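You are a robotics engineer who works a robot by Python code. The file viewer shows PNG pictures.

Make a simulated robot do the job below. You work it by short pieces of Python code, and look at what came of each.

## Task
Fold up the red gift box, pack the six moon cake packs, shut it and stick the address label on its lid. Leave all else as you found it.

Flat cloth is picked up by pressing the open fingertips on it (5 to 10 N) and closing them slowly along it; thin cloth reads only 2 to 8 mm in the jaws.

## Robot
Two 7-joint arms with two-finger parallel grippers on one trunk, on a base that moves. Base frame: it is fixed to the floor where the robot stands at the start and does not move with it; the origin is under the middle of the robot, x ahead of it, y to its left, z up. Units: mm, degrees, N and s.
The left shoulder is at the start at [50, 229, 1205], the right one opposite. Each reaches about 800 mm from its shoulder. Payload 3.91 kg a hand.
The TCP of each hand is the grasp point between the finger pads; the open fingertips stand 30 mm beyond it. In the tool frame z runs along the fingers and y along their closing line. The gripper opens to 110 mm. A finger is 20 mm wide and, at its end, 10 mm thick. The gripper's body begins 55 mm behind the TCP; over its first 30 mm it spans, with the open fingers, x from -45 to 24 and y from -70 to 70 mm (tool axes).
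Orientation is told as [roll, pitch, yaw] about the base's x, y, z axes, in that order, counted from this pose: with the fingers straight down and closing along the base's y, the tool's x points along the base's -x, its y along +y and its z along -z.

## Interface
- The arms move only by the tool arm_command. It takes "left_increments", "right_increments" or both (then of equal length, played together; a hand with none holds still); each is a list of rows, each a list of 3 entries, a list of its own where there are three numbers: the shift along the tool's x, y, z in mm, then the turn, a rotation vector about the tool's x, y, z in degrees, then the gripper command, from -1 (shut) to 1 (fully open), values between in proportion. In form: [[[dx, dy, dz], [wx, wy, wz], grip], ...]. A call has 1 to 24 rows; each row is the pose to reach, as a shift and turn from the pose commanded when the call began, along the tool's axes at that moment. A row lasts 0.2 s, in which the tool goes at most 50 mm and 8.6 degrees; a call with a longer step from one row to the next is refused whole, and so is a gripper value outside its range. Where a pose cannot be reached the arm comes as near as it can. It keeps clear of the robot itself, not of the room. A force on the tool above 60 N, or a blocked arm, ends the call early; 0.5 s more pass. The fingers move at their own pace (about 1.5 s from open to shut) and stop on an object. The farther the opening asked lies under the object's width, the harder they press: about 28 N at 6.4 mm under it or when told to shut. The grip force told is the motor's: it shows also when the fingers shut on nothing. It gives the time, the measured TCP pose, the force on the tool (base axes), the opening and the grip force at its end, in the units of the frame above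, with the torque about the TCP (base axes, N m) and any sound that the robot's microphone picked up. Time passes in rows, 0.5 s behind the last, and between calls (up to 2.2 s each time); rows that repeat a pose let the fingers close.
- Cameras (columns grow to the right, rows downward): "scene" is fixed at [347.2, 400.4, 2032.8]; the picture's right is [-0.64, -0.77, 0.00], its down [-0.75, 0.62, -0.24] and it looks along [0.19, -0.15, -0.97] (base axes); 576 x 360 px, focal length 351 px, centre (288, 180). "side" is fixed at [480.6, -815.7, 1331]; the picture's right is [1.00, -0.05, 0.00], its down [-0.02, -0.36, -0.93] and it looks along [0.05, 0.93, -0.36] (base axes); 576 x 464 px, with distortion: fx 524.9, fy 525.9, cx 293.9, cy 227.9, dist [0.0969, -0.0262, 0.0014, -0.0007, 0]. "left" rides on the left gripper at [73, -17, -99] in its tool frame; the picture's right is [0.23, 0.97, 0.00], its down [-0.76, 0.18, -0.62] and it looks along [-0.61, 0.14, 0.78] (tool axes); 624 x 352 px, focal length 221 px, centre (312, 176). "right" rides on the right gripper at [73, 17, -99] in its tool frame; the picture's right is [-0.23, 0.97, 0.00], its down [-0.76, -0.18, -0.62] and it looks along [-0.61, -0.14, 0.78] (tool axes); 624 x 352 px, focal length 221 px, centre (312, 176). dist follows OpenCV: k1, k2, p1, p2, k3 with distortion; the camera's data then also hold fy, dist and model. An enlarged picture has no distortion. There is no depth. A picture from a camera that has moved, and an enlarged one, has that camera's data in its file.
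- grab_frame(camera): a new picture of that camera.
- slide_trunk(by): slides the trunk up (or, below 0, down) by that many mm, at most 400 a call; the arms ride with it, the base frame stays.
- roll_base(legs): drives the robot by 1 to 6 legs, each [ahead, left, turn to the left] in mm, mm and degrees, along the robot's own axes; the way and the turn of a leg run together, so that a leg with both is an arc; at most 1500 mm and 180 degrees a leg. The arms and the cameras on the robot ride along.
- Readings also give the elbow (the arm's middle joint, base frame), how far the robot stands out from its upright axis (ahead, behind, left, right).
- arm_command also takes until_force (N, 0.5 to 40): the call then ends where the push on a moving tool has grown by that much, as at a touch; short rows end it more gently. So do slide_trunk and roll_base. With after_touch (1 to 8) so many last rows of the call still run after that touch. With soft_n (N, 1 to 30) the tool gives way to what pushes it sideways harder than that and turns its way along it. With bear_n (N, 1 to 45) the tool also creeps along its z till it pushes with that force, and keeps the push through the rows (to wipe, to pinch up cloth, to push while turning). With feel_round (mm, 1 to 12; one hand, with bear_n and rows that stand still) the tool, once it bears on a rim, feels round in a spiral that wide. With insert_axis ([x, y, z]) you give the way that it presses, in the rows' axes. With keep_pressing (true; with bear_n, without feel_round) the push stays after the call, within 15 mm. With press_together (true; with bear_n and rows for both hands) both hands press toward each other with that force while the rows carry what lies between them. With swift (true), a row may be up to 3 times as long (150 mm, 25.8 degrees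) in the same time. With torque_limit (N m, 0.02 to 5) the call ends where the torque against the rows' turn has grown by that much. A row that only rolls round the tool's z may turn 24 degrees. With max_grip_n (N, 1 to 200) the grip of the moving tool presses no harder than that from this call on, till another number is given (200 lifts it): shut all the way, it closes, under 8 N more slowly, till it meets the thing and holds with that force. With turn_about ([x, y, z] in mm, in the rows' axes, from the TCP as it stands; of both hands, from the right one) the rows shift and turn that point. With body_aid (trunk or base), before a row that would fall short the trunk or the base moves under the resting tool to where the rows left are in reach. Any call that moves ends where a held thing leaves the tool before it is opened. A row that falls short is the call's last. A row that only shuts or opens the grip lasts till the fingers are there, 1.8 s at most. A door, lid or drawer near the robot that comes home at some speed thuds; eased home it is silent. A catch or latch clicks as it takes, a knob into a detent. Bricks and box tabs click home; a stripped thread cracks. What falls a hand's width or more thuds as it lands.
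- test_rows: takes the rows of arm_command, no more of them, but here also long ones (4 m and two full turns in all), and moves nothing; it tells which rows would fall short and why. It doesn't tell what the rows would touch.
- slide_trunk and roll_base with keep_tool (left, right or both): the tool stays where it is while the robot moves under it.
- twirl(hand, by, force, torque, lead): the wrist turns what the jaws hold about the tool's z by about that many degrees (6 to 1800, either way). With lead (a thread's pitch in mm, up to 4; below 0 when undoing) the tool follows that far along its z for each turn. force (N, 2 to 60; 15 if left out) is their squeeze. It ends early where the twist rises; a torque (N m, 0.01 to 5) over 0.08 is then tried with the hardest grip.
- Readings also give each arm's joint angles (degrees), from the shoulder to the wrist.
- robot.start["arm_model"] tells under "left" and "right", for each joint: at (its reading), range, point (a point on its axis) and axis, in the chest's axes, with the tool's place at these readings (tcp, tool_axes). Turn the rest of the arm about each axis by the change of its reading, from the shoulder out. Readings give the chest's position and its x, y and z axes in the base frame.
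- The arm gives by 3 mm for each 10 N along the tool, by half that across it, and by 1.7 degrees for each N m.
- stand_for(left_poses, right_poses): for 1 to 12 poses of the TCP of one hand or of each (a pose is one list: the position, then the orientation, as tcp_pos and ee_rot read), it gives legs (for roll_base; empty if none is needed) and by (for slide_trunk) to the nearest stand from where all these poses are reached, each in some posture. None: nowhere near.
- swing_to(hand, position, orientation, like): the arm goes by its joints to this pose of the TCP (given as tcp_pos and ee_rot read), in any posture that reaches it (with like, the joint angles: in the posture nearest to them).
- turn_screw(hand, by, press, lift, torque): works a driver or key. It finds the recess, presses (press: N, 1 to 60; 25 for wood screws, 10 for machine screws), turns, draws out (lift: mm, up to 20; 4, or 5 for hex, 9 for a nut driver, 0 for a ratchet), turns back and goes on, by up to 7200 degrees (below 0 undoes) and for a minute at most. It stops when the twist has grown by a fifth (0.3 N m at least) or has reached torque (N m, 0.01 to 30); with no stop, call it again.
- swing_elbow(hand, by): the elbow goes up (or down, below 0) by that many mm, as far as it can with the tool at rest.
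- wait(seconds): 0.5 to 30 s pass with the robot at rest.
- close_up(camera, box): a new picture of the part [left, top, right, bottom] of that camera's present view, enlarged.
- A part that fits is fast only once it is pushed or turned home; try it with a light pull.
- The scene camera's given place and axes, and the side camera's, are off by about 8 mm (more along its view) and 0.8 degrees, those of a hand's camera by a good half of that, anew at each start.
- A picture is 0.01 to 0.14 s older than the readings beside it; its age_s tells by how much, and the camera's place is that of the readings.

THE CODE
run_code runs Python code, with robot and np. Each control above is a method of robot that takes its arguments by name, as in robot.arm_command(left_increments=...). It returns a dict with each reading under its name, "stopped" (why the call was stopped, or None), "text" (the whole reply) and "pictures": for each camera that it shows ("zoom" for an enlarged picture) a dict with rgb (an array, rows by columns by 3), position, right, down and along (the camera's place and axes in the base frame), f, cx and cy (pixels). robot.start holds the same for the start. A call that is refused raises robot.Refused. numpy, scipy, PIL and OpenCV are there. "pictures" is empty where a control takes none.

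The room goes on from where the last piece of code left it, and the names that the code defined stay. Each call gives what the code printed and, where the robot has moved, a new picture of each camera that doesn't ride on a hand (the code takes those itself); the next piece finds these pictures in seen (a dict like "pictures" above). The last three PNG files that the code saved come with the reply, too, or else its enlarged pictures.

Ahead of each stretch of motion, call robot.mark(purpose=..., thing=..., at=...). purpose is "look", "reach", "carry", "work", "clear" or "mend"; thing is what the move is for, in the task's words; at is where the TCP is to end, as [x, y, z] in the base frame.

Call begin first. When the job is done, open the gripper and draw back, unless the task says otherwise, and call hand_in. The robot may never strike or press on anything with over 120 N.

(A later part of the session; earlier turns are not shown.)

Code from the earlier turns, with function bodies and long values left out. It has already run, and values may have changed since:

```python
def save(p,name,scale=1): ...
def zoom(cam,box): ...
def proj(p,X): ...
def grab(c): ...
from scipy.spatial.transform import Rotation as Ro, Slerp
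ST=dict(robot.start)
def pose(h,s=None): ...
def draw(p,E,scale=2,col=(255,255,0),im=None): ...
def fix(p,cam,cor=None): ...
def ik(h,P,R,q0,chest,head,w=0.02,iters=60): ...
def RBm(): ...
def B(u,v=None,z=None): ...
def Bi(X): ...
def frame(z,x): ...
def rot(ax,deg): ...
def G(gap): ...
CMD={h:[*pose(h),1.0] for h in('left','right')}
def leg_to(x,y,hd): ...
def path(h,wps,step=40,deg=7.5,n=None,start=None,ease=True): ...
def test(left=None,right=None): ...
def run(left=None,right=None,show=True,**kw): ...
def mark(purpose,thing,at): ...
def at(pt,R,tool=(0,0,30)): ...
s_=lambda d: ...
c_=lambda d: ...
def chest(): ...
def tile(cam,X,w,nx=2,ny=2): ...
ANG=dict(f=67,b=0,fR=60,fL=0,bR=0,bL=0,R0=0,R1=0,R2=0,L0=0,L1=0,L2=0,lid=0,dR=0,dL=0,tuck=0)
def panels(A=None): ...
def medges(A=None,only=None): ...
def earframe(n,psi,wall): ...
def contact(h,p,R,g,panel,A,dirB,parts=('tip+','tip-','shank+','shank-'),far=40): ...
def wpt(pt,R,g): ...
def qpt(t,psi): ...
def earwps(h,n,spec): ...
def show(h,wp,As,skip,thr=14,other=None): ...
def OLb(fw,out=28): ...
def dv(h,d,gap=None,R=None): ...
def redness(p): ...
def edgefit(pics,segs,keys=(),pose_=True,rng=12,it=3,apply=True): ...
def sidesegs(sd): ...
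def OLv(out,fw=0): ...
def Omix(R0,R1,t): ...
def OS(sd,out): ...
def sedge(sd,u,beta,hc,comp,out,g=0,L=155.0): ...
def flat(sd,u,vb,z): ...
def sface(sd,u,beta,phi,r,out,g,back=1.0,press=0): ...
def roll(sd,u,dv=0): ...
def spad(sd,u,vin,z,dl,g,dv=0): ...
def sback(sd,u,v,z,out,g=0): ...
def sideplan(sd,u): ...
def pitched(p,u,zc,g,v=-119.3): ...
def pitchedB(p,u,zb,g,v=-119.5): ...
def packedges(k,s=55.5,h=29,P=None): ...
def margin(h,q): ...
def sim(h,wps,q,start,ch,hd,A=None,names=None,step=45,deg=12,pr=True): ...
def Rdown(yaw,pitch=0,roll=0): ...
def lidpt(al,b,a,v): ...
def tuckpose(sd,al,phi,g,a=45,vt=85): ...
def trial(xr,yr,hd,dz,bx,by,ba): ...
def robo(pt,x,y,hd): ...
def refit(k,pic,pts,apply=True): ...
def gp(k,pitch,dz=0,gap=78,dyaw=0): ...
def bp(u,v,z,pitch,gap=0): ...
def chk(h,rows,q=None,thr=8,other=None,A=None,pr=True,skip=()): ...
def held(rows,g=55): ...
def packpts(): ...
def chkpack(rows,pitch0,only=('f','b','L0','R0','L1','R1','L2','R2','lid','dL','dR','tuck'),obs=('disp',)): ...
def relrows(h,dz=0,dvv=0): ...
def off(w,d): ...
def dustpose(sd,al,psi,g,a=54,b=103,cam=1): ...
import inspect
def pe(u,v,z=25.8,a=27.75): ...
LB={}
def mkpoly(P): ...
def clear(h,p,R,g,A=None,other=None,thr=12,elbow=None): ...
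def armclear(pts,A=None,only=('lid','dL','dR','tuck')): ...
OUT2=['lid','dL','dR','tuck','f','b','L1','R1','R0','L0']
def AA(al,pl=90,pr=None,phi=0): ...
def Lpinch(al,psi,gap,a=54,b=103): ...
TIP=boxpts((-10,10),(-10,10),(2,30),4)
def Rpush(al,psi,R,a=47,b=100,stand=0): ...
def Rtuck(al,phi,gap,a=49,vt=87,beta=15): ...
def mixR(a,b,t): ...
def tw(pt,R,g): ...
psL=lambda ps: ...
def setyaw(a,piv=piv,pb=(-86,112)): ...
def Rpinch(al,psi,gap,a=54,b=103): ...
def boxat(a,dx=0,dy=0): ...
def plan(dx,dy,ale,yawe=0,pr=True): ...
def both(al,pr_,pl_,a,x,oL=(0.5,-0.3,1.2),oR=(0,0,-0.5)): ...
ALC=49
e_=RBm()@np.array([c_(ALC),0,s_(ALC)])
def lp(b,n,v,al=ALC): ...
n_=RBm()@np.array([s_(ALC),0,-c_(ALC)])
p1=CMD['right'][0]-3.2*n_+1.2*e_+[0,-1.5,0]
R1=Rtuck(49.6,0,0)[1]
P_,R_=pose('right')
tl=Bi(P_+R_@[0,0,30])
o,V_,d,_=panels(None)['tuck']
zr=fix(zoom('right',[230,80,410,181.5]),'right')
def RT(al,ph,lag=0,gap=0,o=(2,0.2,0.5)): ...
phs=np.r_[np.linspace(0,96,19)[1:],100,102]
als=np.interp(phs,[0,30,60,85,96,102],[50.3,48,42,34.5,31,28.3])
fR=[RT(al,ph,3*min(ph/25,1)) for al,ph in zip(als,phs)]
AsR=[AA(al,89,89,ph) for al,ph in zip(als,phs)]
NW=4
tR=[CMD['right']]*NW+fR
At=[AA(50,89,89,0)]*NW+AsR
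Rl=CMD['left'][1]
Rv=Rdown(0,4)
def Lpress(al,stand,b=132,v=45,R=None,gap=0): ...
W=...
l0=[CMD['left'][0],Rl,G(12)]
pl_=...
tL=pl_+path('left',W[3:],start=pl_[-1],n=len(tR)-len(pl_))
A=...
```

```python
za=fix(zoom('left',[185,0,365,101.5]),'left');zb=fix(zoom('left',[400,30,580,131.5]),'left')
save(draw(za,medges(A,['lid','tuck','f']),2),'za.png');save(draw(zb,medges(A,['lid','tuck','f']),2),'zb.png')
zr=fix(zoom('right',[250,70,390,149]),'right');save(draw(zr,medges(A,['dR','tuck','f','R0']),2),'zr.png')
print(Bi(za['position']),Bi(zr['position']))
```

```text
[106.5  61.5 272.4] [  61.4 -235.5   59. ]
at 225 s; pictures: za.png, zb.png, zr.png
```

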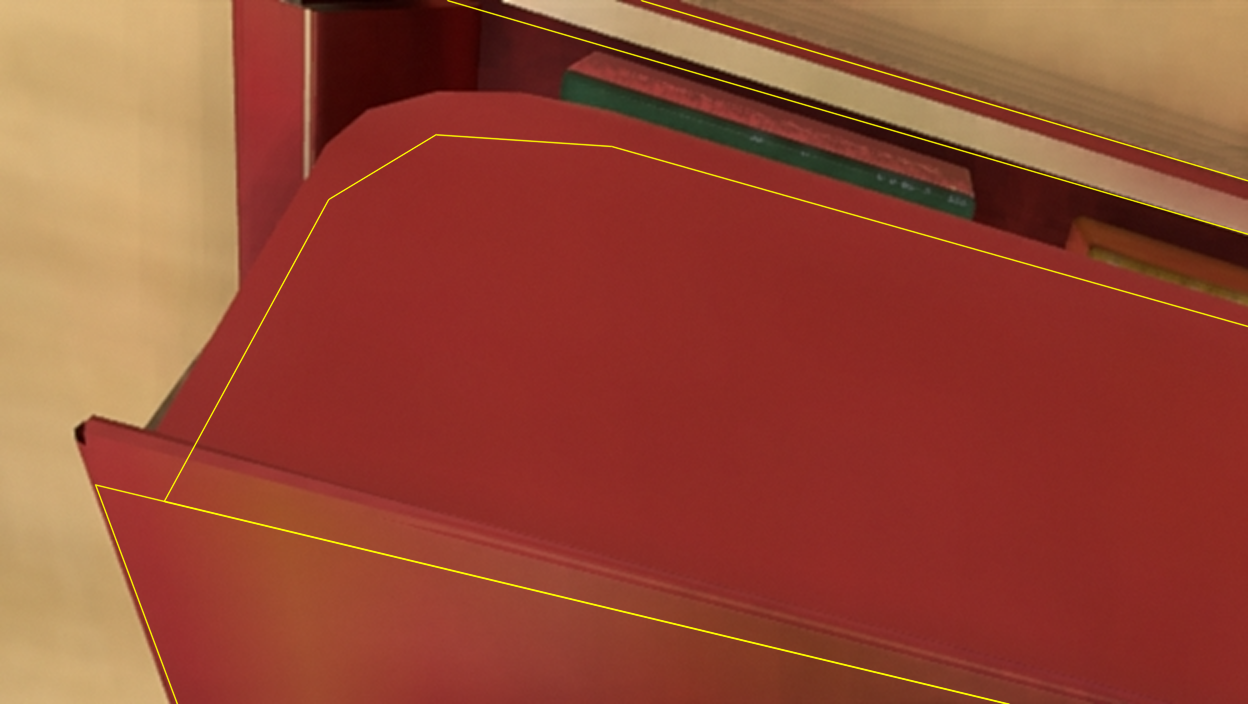

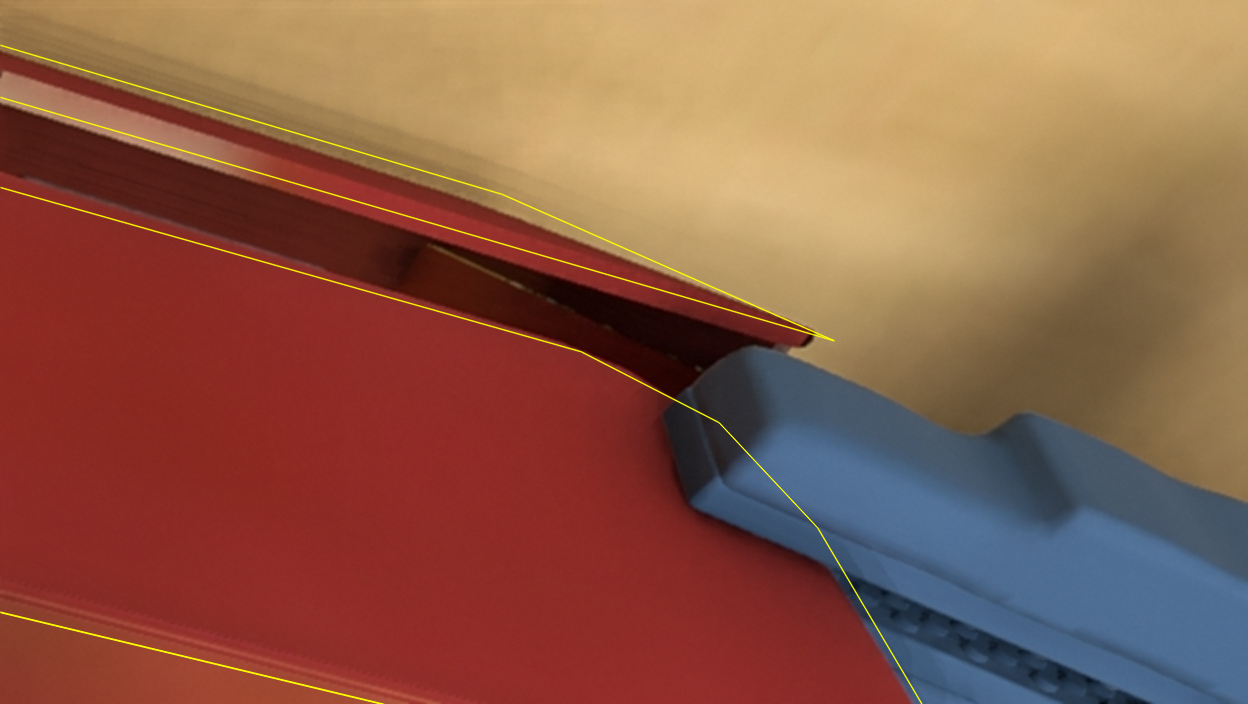

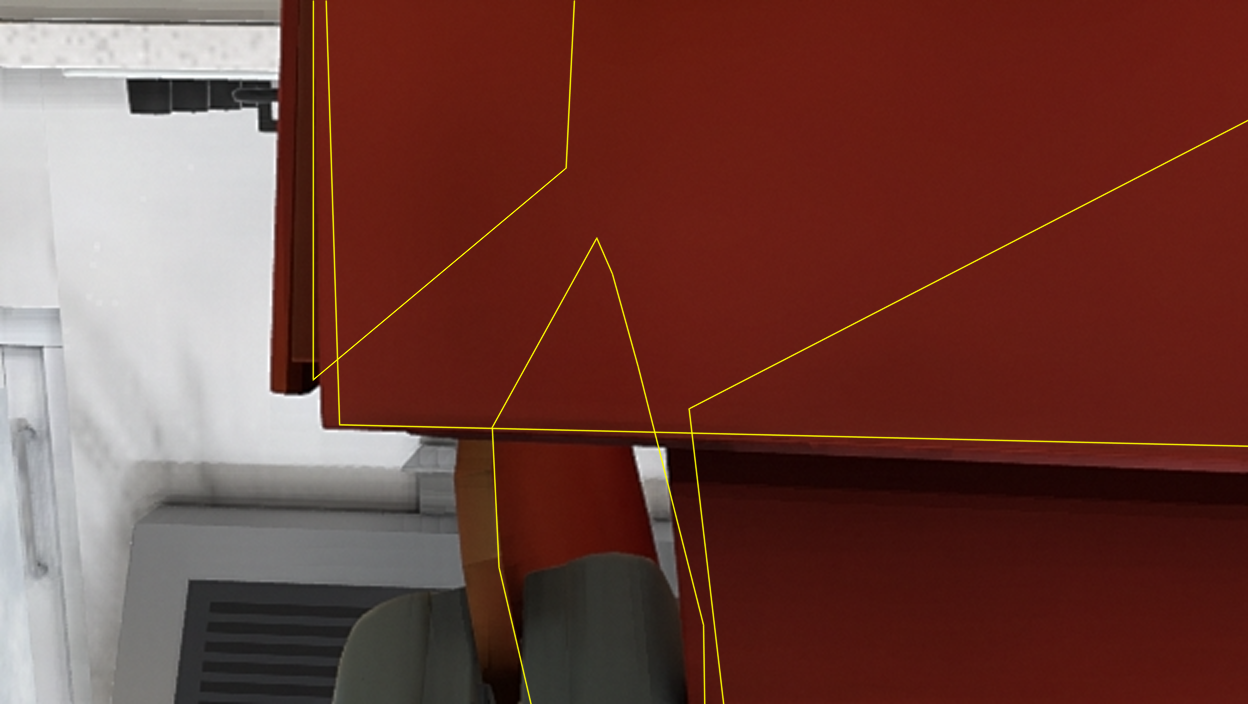

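```python
aa=[26.3,24.4,23.2]
tR=[RT(al,102,3) for al in aa];tL=[Lpress(al,s) for al,s in zip(aa,(5,1.5,-1))]
mark('work','lid of the gift box',tR[-1][0])
r=run(left=tL,right=tR)
A=AA(23.2,89,89,102)
za=fix(zoom('left',[185,0,365,101.5]),'left');zb=fix(zoom('left',[400,30,580,131.5]),'left')
save(draw(za,medges(A,['lid','tuck','f']),2),'za.png');save(draw(zb,medges(A,['lid','tuck','f']),2),'zb.png')
zs=tile('side',B([0,-100,110]),150,2,2);save(draw(zs,medges(A,OUT2),1),'zs.png')
```

```text
t 225.5 stopped: None
  left tcpB [ 41.4  45.8 163. ] err [ 0.4  0.8 -0.4] dR0.4 F_B [-1.1  1.2  0.9] T [0.07, 0.08, 0.05] gap 0.7 0.1 q [92, 32, -92, 123, 94, -88, -90]
  right tcpB [  72.2 -121.7   94.9] err [-0.5 -0.2 -1.5] dR0.6 F_B [ 1.  -0.5  0.3] T [0.22, -0.32, 0.0] gap 1.8 27.6 q [76, 60, -116, 114, 6, 28, 41]
  > left joints allow a turn about the tool's z of: [80.0, -260.0]
  > right joints allow a turn about the tool's z of: [160.0, -270.0]
at 226 s; pictures: scene, side, za.png, zb.png, zs.png
```

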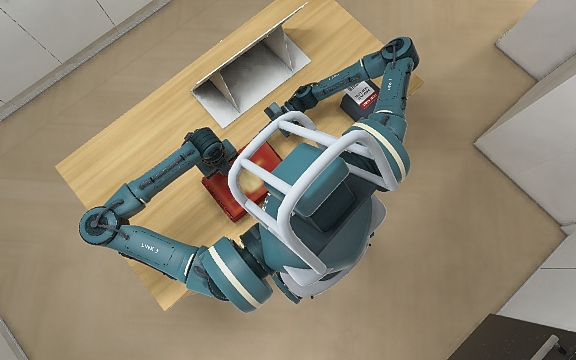

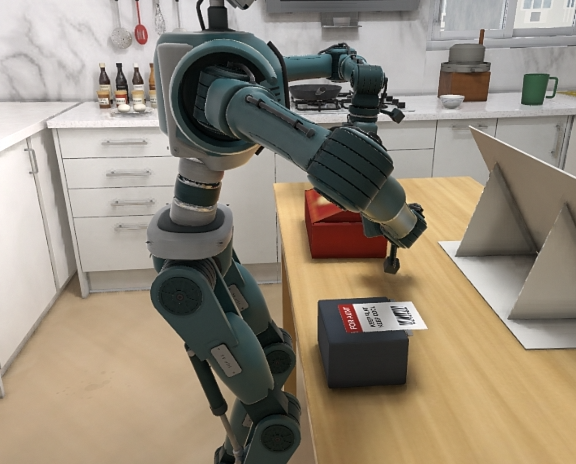

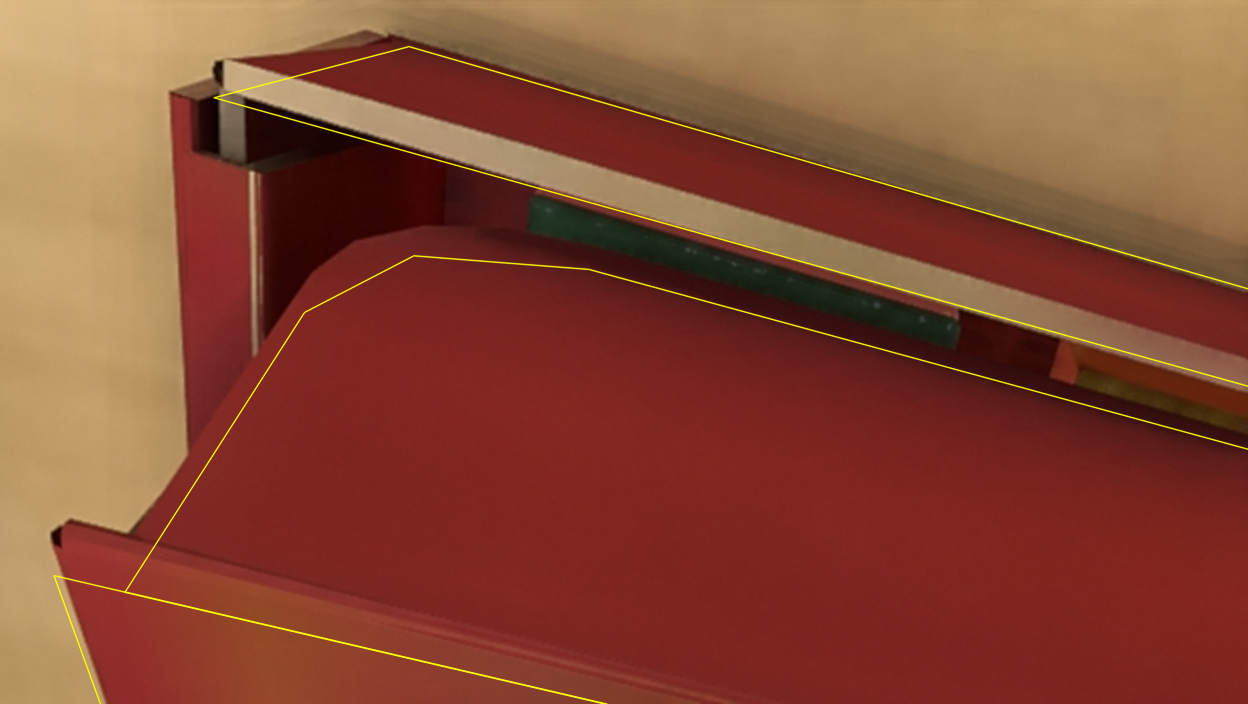

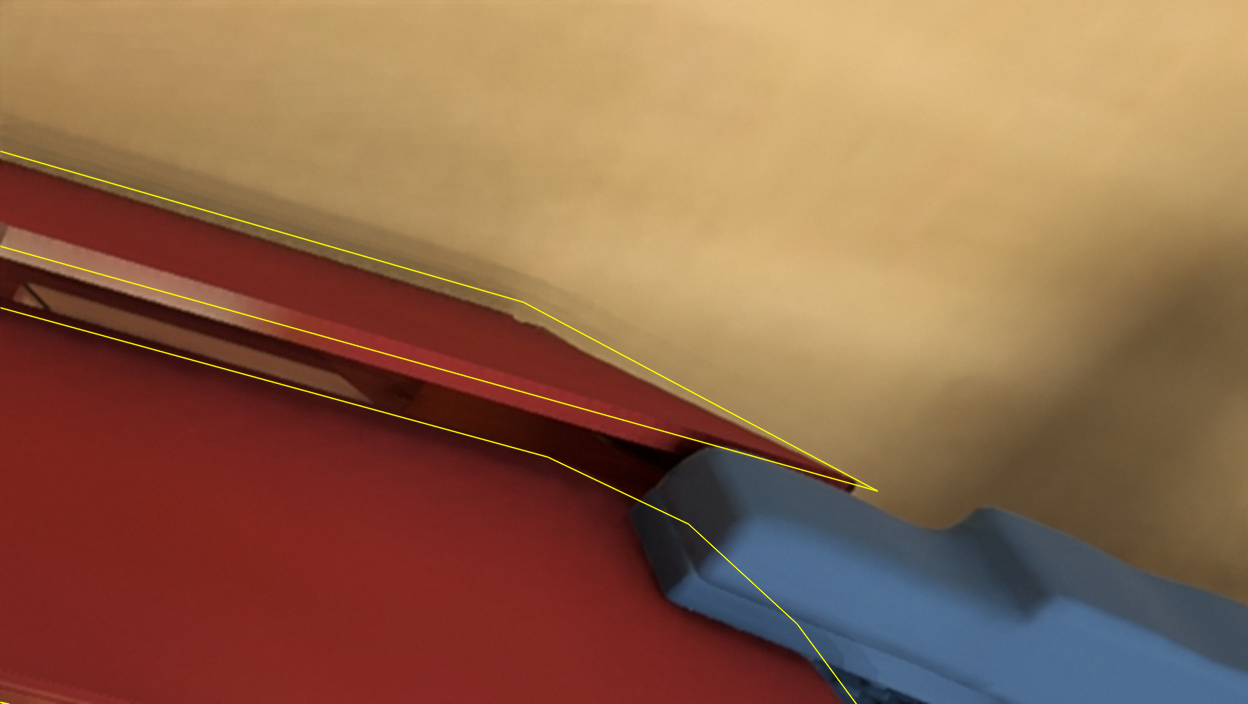

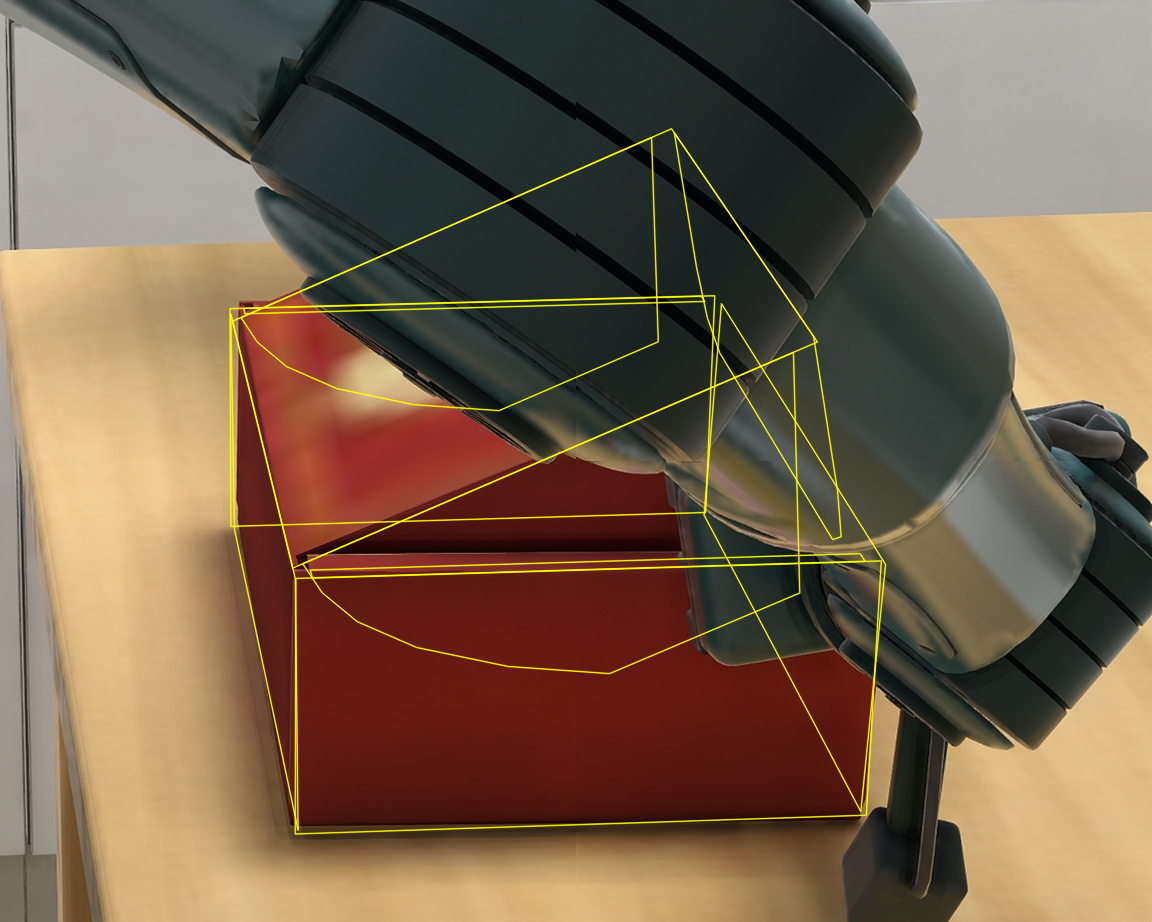

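```python
Pr,Rr,_=CMD['right'];mo=RBm()@np.array([c_(8),0,s_(8)]);zt_=Rr[:,2]
Ro2=rot(RBm()[:,1],-4)@Rr
tR=[[Pr+1.5*mo,Rr,G(8)],[Pr+2.5*mo+[0,0,0.5],Ro2,G(8)],[Pr+2.8*mo+[0,0,1],Ro2,G(8)],[Pr+3*mo-12*zt_+[0,0,1],Ro2,G(8)],[Pr+3*mo-28*zt_+[0,0,1],Ro2,G(8)],[Pr+6*mo-42*zt_+[0,0,2],Ro2,G(8)]]
tL=[Lpress(al,-1) for al in(22.7,22,21,20,19,18)]
chk('right',tR,other=tL,A=AA(21,89,89,96),thr=6,skip=('tuck',))
mark('work','lid of the gift box',tL[-1][0])
r=run(left=tL,right=tR)
A=AA(18,89,89,95)
pl=fix(grab('left'),'left');save(draw(pl,medges(A,['lid','tuck','L1','R1','f']),2),'l.png')
save(grab('right'),'r.png',2)
```

```text
r 6 rows e0 arm (80, 'fore', 'disp', 5) lim (29, 3, 5) q [80, 66, -118, 113, 2, 34, 42] elb [-95, -539, 322] [((-0.7, 0), ('tip+', 'dR')), ((1.9, 0), ('shank+', 'dR')), ((2.8, 1), ('shank+', 'R1')), ((3.0, 0), ('tip-', 'f')), ((3.0, 1), ('shank+', 'R0')), ((3.7, 1), ('tip+', 'R1'))]
t 227.2 stopped: None
  left tcpB [ 46.7  44.4 153.4] err [ 0.8 -0.6  1.8] dR0.4 F_B [-0.3 -1.   4.4] T [-0.06, -0.03, -0.05] gap 0.2 22.1 q [90, 32, -93, 122, 93, -87, -91]
  right tcpB [  76.5 -162.2  111.2] err [-0.5 -0.2  1.2] dR0.2 F_B [-0.1  0.5 -0.1] T [0.0, -0.02, -0.02] gap 8.4 0.1 q [80, 66, -118, 113, 1, 34, 42]
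  > left joints allow a turn about the tool's z of: [80.0, -260.0]
  > right joints allow a turn about the tool's z of: [150.0, -270.0]
at 227 s; pictures: scene, side, l.png, r.png
```

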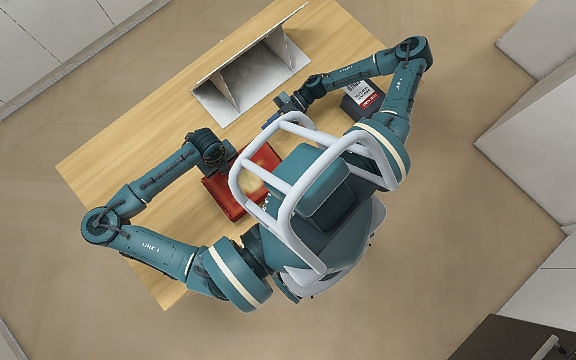

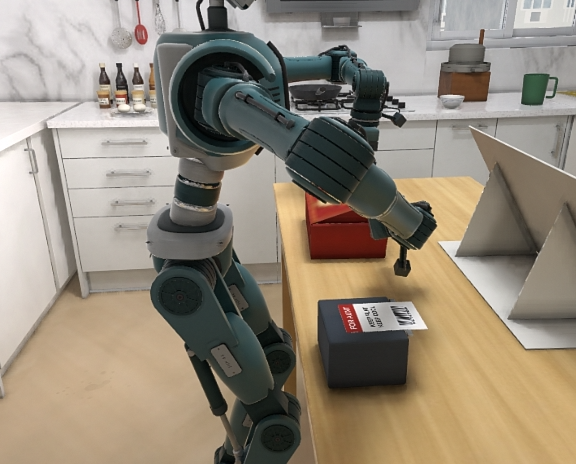

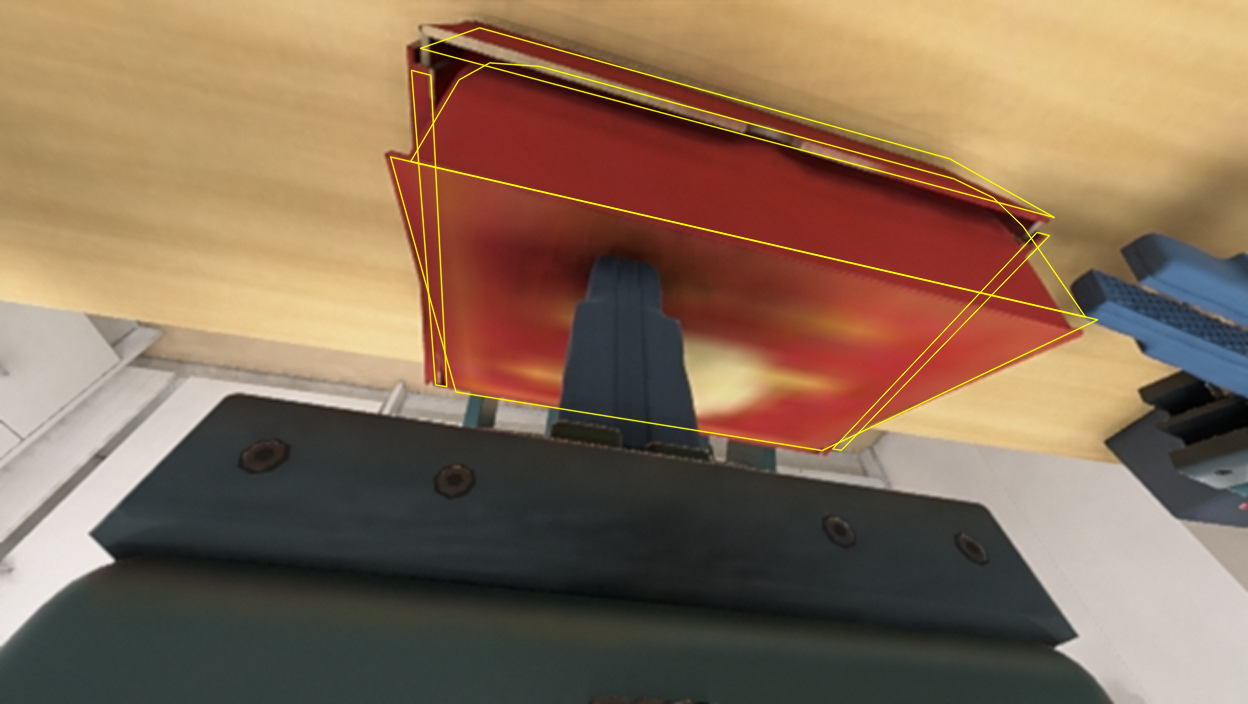

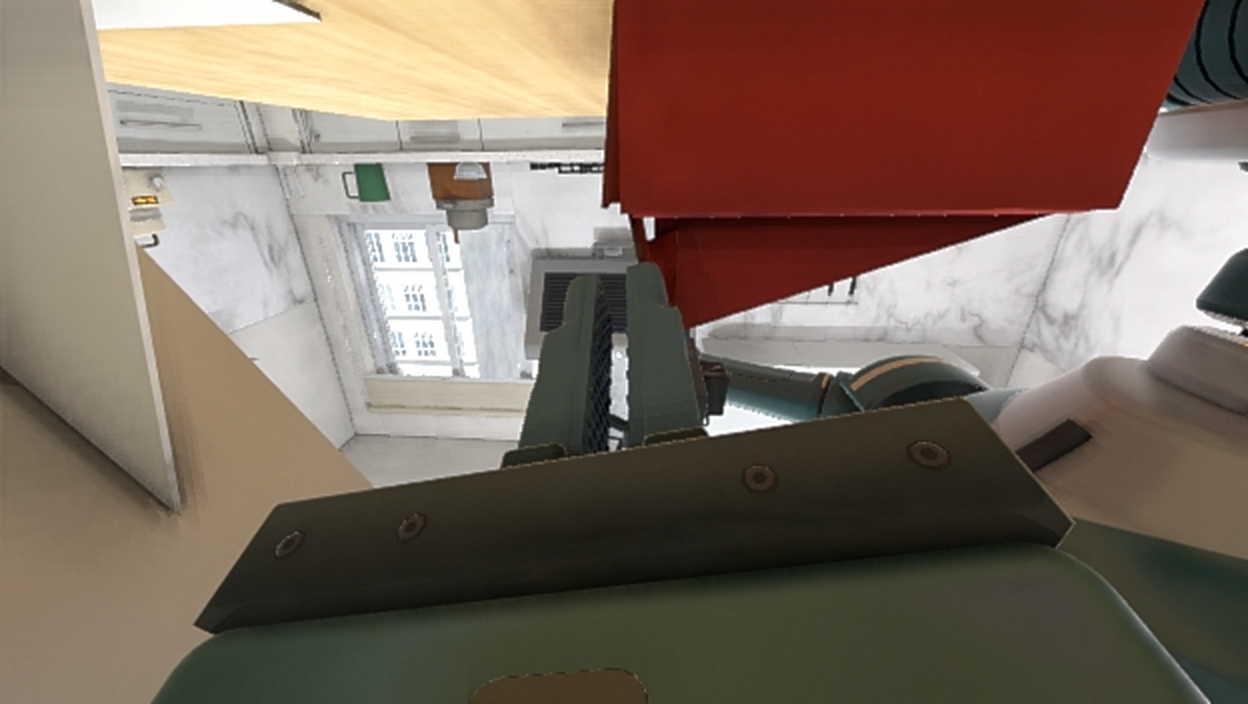

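```python
import os,glob
print(sorted(glob.glob('*.png')))
print({k:v for k,v in ST.items() if 'stand' in k or 'base' in k or 'chest' in k or 'trunk' in k})
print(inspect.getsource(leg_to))
LY=1.9
def Rlab(tilt=0,yaw=0): return rot([0,0,1],yaw)@frame([0,c_(tilt),-s_(tilt)],[1,0,0])
def wtip(pt,R,gap): return [np.array(pt,float)-R@[0,0,30],R,G(gap)]
Wg=wtip([689,-172,925.3],Rlab(0,LY),20)
Wpl=wtip(B([47,-30,79+12]),Rlab(13,-2),0)
ch,hd=chest();qn=np.array(ST['right_joint angles'])
for dy in(-200,-250,-300,-350,-400):
  for dz in(0,-60):
    c=ch+[0,dy,dz];out=[]
    for w in(Wg,Wpl):
        best=None
        for q0 in(qn,[40,50,-60,70,-60,90,0],[30,80,-70,60,0,90,-40]):
            q,e,er,pts=ik('right',w[0],w[1],q0,c,hd,iters=150)
            s=(-(e>2),margin('right',q)[0])
            if best is None or s>best[0]: best=(s,np.round(q).astype(int).tolist(),round(e),np.round(pts[3]).astype(int).tolist())
        out.append(best)
    print(dy,dz,out)
eul=lambda R: Ro.from_matrix(R@np.diag([-1,1,-1])).as_euler('xyz',degrees=True)
print(eul(pose('right')[1]),ST['right_ee_rot'] if 'right_ee_rot' in ST else [k for k in ST if 'rot' in k])
```

```text
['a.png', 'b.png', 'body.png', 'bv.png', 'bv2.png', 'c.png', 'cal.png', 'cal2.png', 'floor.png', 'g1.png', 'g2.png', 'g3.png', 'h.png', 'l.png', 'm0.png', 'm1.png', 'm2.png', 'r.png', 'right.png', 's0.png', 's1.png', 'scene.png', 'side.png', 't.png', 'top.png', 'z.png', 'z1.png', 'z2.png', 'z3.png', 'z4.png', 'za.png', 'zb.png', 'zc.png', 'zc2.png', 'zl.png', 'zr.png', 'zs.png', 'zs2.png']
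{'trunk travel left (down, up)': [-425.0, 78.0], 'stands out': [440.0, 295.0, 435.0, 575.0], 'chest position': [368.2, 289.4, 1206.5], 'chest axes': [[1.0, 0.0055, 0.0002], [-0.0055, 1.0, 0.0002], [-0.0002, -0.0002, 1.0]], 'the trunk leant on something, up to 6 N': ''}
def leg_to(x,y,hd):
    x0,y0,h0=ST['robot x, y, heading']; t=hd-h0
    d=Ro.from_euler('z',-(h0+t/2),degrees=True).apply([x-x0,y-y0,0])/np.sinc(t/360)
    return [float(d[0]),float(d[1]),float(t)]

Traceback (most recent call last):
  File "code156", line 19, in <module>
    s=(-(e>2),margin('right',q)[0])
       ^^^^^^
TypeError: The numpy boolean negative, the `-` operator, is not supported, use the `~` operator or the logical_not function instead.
at 227 s; pictures: none, as the robot has not moved
```

```python
for dy in(-200,-250,-300,-350,-400):
  for dz in(0,-60):
    c=ch+[0,dy,dz];out=[]
    for w in(Wg,Wpl):
        best=None
        for q0 in(qn,[40,50,-60,70,-60,90,0],[30,80,-70,60,0,90,-40]):
            q,e,er,pts=ik('right',w[0],w[1],q0,c,hd,iters=150)
            s=(-int(e>2 or er>1),margin('right',q)[0])
            if best is None or s>best[0]: best=(s,np.round(q).astype(int).tolist(),round(e),np.round(pts[3]).astype(int).tolist())
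        out.append(best)
    print(dy,dz,out)
print([k for k in ST]); print(ST['robot x, y, heading'])
```

```text
-200 0 [((0, 36), [56, 75, -104, 87, 2, 79, -48], 0, [498, -434, 1148]), ((0, 40), [63, 17, -102, 103, -18, -4, -11], 0, [686, -211, 1064])]
-200 -60 [((0, 37), [65, 83, -105, 97, 1, 78, -40], 0, [471, -444, 1117]), ((0, 34), [75, 17, -105, 110, -16, -9, -3], 0, [709, -211, 1062])]
-250 0 [((0, 45), [53, 73, -101, 95, 2, 70, -48], 0, [505, -480, 1140]), ((0, 31), [63, 8, -102, 95, -18, -6, -9], 0, [694, -212, 1063])]
-250 -60 [((0, 40), [62, 81, -102, 104, 1, 68, -40], 0, [481, -492, 1110]), ((0, 31), [75, 8, -104, 102, -14, -10, -2], 0, [717, -211, 1062])]
-300 0 [((0, 44), [51, 70, -98, 100, 2, 61, -47], 0, [515, -524, 1126]), ((0, 22), [63, -1, -102, 86, -17, -6, -8], 0, [693, -212, 1063])]
-300 -60 [((0, 35), [59, 77, -99, 109, 1, 59, -40], 0, [497, -536, 1098]), ((0, 22), [75, -1, -104, 93, -13, -10, 0], 0, [717, -211, 1062])]
-350 0 [((0, 40), [48, 66, -95, 104, 1, 53, -47], 0, [529, -563, 1108]), ((0, 13), [42, -10, -79, 75, -113, 19, 62], 0, [625, -213, 987])]
-350 -60 [((0, 31), [56, 72, -95, 113, 1, 50, -40], 0, [516, -577, 1080]), ((0, 13), [47, -10, -76, 82, -124, 25, 78], 0, [643, -213, 945])]
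-400 0 [((0, 38), [46, 60, -91, 106, -1, 45, -45], 0, [544, -597, 1085]), ((0, 2), [61, -21, -102, 61, -18, 0, -6], 0, [664, -209, 1066])]
-400 -60 [((0, 28), [53, 65, -92, 116, 0, 41, -38], 0, [538, -612, 1056]), ((0, 3), [74, -20, -104, 69, -13, -5, 2], 0, [690, -212, 1063])]
['stopped', 'text', 'time_s', 'left_tcp_pos', 'left_ee_rot', 'left_force', 'left_ft_torque', 'left_finger_gap', 'left_finger_force', 'left_joint angles', 'left_elbow', 'right_tcp_pos', 'right_ee_rot', 'right_force', 'right_ft_torque', 'right_finger_gap', 'right_finger_force', 'right_joint angles', 'right_elbow', 'trunk travel left (down, up)', 'robot x, y, heading', 'stands out', 'chest position', 'chest axes', 'pictures', 'arm_model', "left joints allow a turn about the tool's z of", "right joints allow a turn about the tool's z of", 'stopped in row 6 (left hand)', 'left_mean force', 'left_still pressing with', 'right_mean force', 'the trunk leant on something, up to 6 N', 'right_still pressing with', 'heard']
[370.3, 290.5, 0.1]
at 227 s; pictures: none, as the robot has not moved
```

View /tmp/floor.png

```text
The path /tmp/floor.png does not exist. Please provide a valid path.
```

```python
print(os.getcwd())
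Wpre=wtip([700,-225,927],Rlab(0,LY),24)
for dy in(0,-40,-80,-120,-160):
  for dz in(0,-50,-100):
    c=ch+[0,dy,dz];out=[]
    for w in(Wpre,Wg):
        best=None
        for q0 in(qn,[40,50,-60,70,-60,90,0],[56, 75, -104, 87, 2, 79, -48]):
            q,e,er,pts=ik('right',w[0],w[1],q0,c,hd,iters=150)
            s=(-int(e>2 or er>1),margin('right',q)[0])
            if best is None or s>best[0]: best=(s,np.round(q).astype(int).tolist(),round(e),np.round(pts[3]).astype(int).tolist())
        out.append(best)
    print(dy,dz,out)
test(right=[wtip([760,100,950],Rlab(8,0),24),wtip([760,-100,930],Rlab(0,LY),24),wtip([735,-185,927],Rlab(0,LY),24),Wg])
```

```text
/workdir/runs/start0
0 0 [((-1, 1), [42, 73, -84, 37, -4, 114, -44], 25, [495, -230, 1128]), ((-1, 1), [52, 72, -102, 44, 3, 114, -49], 8, [508, -228, 1133])]
0 -50 [((-1, 1), [48, 78, -84, 45, -3, 114, -39], 23, [482, -239, 1103]), ((-1, 1), [48, 78, -87, 52, -2, 114, -40], 6, [484, -238, 1101])]
0 -100 [((-1, 1), [57, 83, -89, 51, -1, 114, -33], 23, [469, -245, 1076]), ((-1, 1), [63, 83, -98, 58, 0, 114, -35], 5, [471, -244, 1078])]
-40 0 [((-1, 1), [49, 72, -97, 41, 1, 114, -46], 13, [508, -267, 1129]), ((0, 2), [57, 70, -111, 49, 6, 113, -51], 0, [520, -264, 1133])]
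-40 -50 [((-1, 1), [47, 77, -83, 49, -3, 114, -38], 11, [487, -277, 1097]), ((0, 5), [66, 78, -112, 60, 4, 110, -44], 0, [494, -278, 1116])]
-40 -100 [((-1, 1), [63, 82, -96, 55, 0, 114, -33], 10, [476, -283, 1076]), ((0, 7), [76, 84, -112, 68, 1, 108, -36], 0, [466, -286, 1087])]
-80 0 [((-1, 1), [51, 69, -99, 45, 2, 114, -47], 2, [518, -302, 1123]), ((0, 12), [58, 74, -110, 62, 4, 103, -50], 0, [507, -311, 1145])]
-80 -50 [((0, 2), [66, 75, -112, 54, 5, 113, -43], 0, [508, -313, 1110]), ((0, 14), [67, 81, -110, 72, 2, 101, -43], 0, [481, -322, 1123])]
-80 -100 [((0, 3), [75, 82, -111, 62, 2, 112, -35], 0, [481, -323, 1083]), ((0, 15), [75, 87, -110, 78, 0, 100, -35], 0, [454, -328, 1091])]
-120 0 [((0, 8), [58, 71, -109, 56, 5, 107, -49], 0, [517, -346, 1138]), ((0, 20), [58, 75, -108, 72, 3, 95, -49], 0, [500, -354, 1150])]
-120 -50 [((0, 11), [67, 79, -110, 66, 3, 104, -42], 0, [492, -359, 1119]), ((0, 22), [66, 82, -108, 81, 1, 93, -42], 0, [474, -364, 1126])]
-120 -100 [((0, 12), [75, 85, -110, 73, 1, 103, -34], 0, [466, -366, 1088]), ((0, 23), [74, 88, -108, 87, 0, 92, -34], 0, [447, -368, 1093])]
-160 0 [((0, 17), [58, 74, -107, 68, 4, 98, -48], 0, [508, -391, 1146]), ((0, 28), [57, 76, -106, 81, 3, 87, -49], 0, [497, -395, 1151])]
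-160 -50 [((0, 19), [66, 80, -108, 76, 2, 96, -41], 0, [483, -402, 1123]), ((0, 30), [65, 82, -107, 89, 1, 85, -42], 0, [473, -404, 1126])]
-160 -100 [((0, 20), [75, 86, -108, 83, 0, 95, -33], 0, [457, -407, 1090]), ((0, 30), [73, 88, -107, 95, 0, 85, -34], 0, [447, -408, 1093])]
test(4): right hand would fall short: row 3, 4 (row 3: joint 6 at its end (1 is at the shoulder); short by 65.0 mm and 1.0 degrees; no clear posture reaches the last pose from here; it does with the base 0.0 mm ahead and -100.0 to the left; it does with the tool turned by [-11.0, 0.0, -11.0] degrees about the base axes; with body_aid the robot looks for a place from which the rows are in reach)
at 227 s; pictures: scene, side
```

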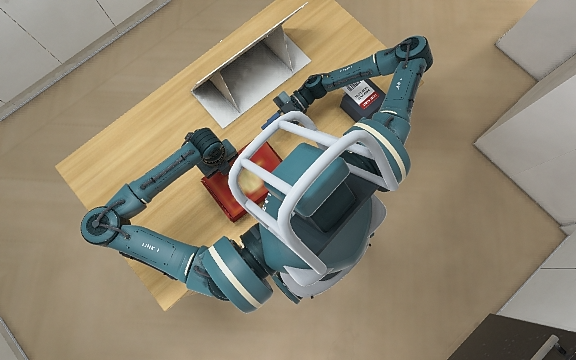

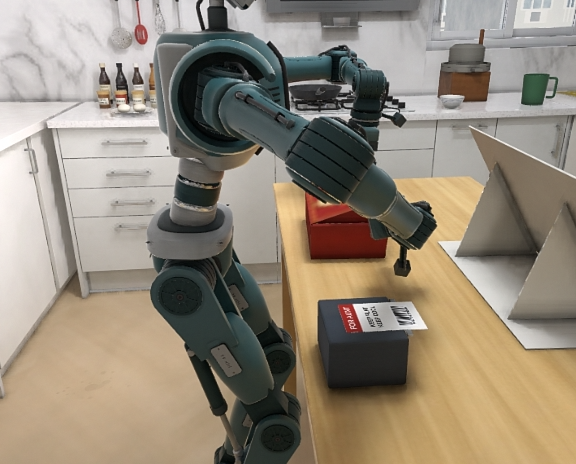

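```python
tL=[Lpress(al,s) for al,s in((16,-1.5),(14,-2),(12,-2),(10,-2),(8,-2),(6,-2),(4,-2),(2.2,-2),(0.8,-2.5),(0,-4),(0,-5.5),(0,-5.5))]
Wm=wtip([752,-20,945],Rlab(4,LY),26)
tR=path('right',[wtip([745,120,958],mixR(CMD['right'][1],Wm[1],.35),14),Wm],n=len(tL))
chk('right',tR,other=tL,A=AA(10,89,89,92),thr=20)
if test(left=tL,right=tR):
    mark('work','lid of the gift box',tL[-1][0])
    r=run(left=tL,right=tR)
    A=AA(0,89,89,90)
    pl=fix(grab('left'),'left');save(draw(pl,medges(A,['lid','L1','R1','f']),2),'l.png')
    save(grab('right'),'r.png',2)
    zs=tile('side',B([0,-100,70]),150,2,2);save(zs,'zs.png')
```

```text
r 12 rows e0 arm (41, 'fore', 'disp', 10) lim (27, 6, 11) q [63, 71, -103, 72, 0, 88, -39] elb [-128, -550, 299] []
test(12): every row is in reach
t 230.3 stopped: None
  left tcpB [ 53.6  46.  104.4] err [-0.  1.  1.] dR0.2 F_B [-0.5 -0.4  6. ] T [0.0, -0.07, -0.03] gap 0.2 22.0 q [86, 32, -98, 119, 86, -83, -92]
  right tcpB [  98.6 -374.5   96.1] err [-0.8 -0.1 -1. ] dR0.2 F_B [ 1.4 -0.1  0.3] T [-0.03, -0.01, 0.01] gap 25.9 0.1 q [63, 71, -103, 72, 0, 88, -39]
  > left joints allow a turn about the tool's z of: [80.0, -260.0]
  > right joints allow a turn about the tool's z of: [220.0, -140.0]
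at 230 s; pictures: scene, side, l.png, r.png, zs.png
```

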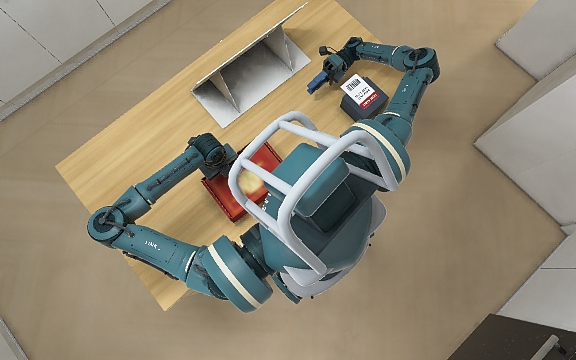

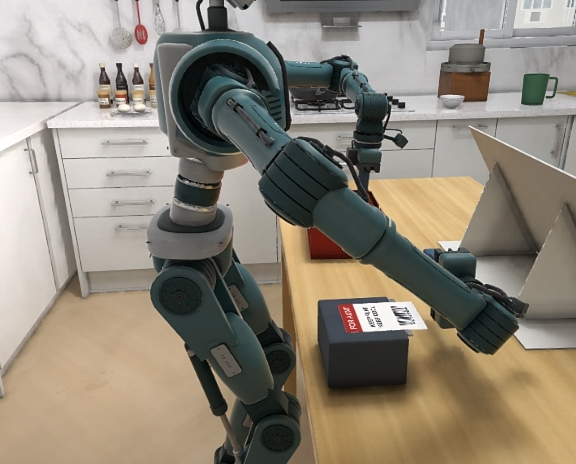

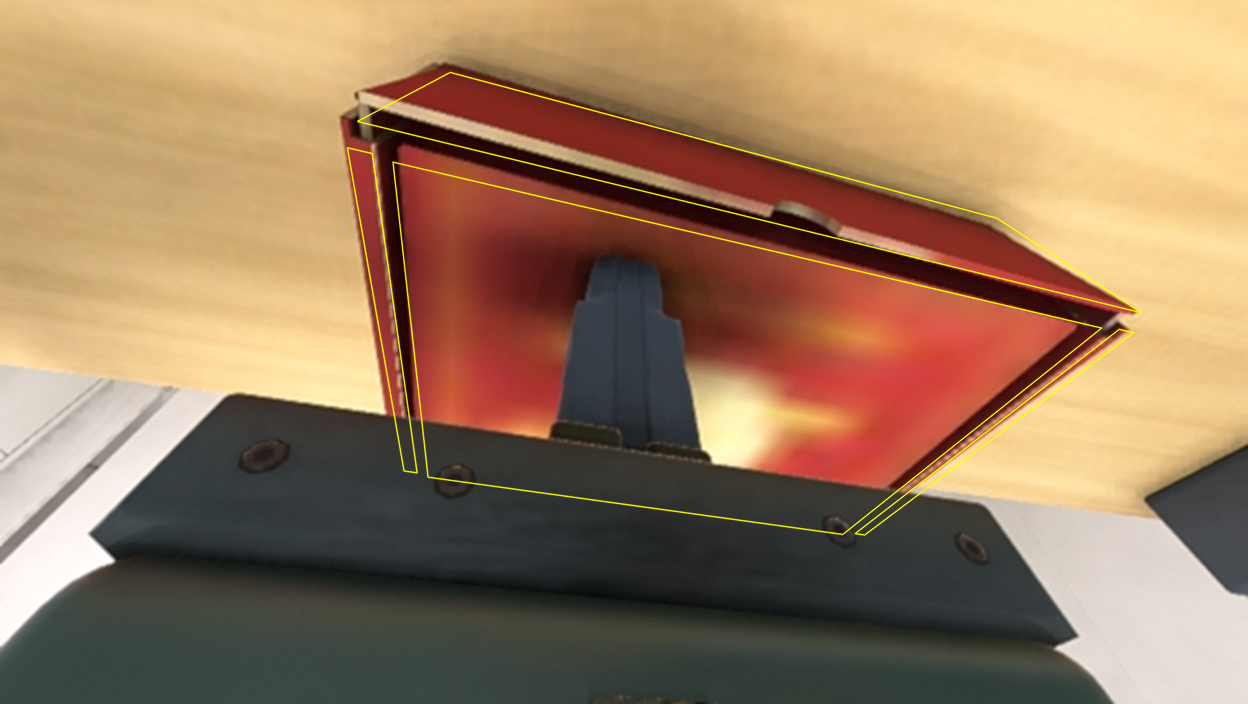

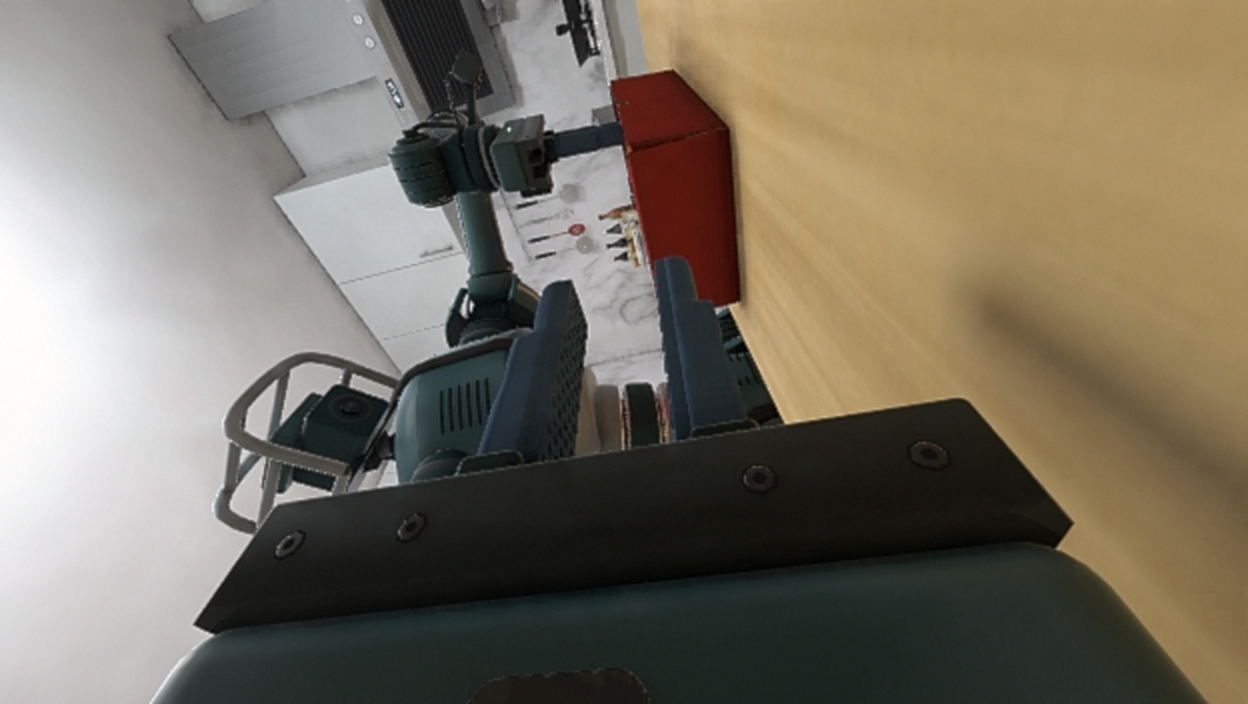

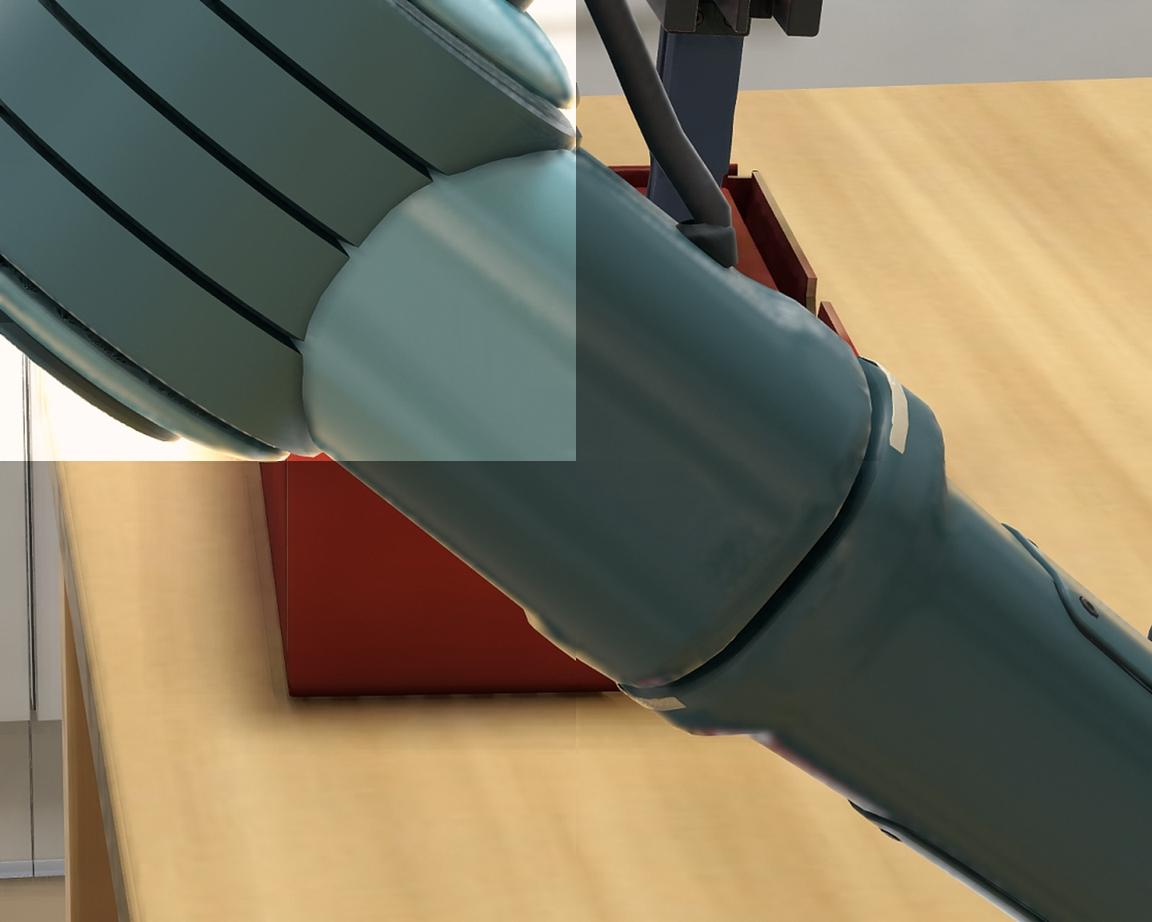

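```python
z=tile('side',[680,-160,925],120,1,1);save(z,'z.png',2);print(proj(z,[LB[k][0] for k in 'ABCD'])*2)
qr=np.array(ST['right_joint angles']);ql=np.array(ST['left_joint angles'])
for dx in(0,-40,-70):
  for dy in(-160,-200,-240):
    c=ch+[dx,dy,0];out=[]
    for h,q0,w in(('right',qr,Wg),('right',qr,Wpl),('left',ql,tw([-45,20,78],Rdown(0,12,0),0)),('left',ql,tw([-45,20,78],Rdown(0,15,-15),0)),('left',ql,tw([0,25,78],Rdown(0,0,-15),0))):
        q,e,er,pts=ik(h,w[0],w[1],q0,c,hd,iters=150);out.append((round(e),margin(h,q)))
    print(dx,dy,out)
print(Rdown(0,15,-15)[:,2])
```

```text
[[798.2 537.8]
 [637.1 273.8]
 [ 10.3 573.3]
 [-77.  305.9]]
0 -160 [(0, (28, 6)), (0, (36, 4)), (0, (4, 4)), (0, (7, 4)), (0, (5, 4))]
0 -200 [(0, (36, 6)), (0, (41, 2)), (0, (4, 4)), (0, (9, 4)), (0, (7, 4))]
0 -240 [(0, (42, 3)), (0, (33, 2)), (0, (6, 4)), (0, (12, 4)), (0, (10, 4))]
-40 -160 [(0, (26, 6)), (0, (44, 4)), (0, (12, 4)), (0, (15, 4)), (0, (13, 4))]
-40 -200 [(0, (33, 6)), (0, (39, 2)), (0, (12, 4)), (0, (17, 4)), (0, (15, 4))]
-40 -240 [(0, (41, 6)), (0, (32, 2)), (0, (14, 4)), (0, (20, 4)), (0, (18, 4))]
-70 -160 [(0, (24, 6)), (0, (45, 2)), (0, (18, 4)), (0, (22, 4)), (0, (19, 4))]
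-70 -200 [(0, (31, 6)), (0, (38, 2)), (0, (18, 4)), (0, (23, 4)), (0, (21, 4))]
-70 -240 [(0, (38, 6)), (0, (31, 2)), (0, (20, 4)), (0, (26, 4)), (0, (24, 4))]
[-0.3 -0.2 -0.9]
at 230 s; pictures: z.png
```

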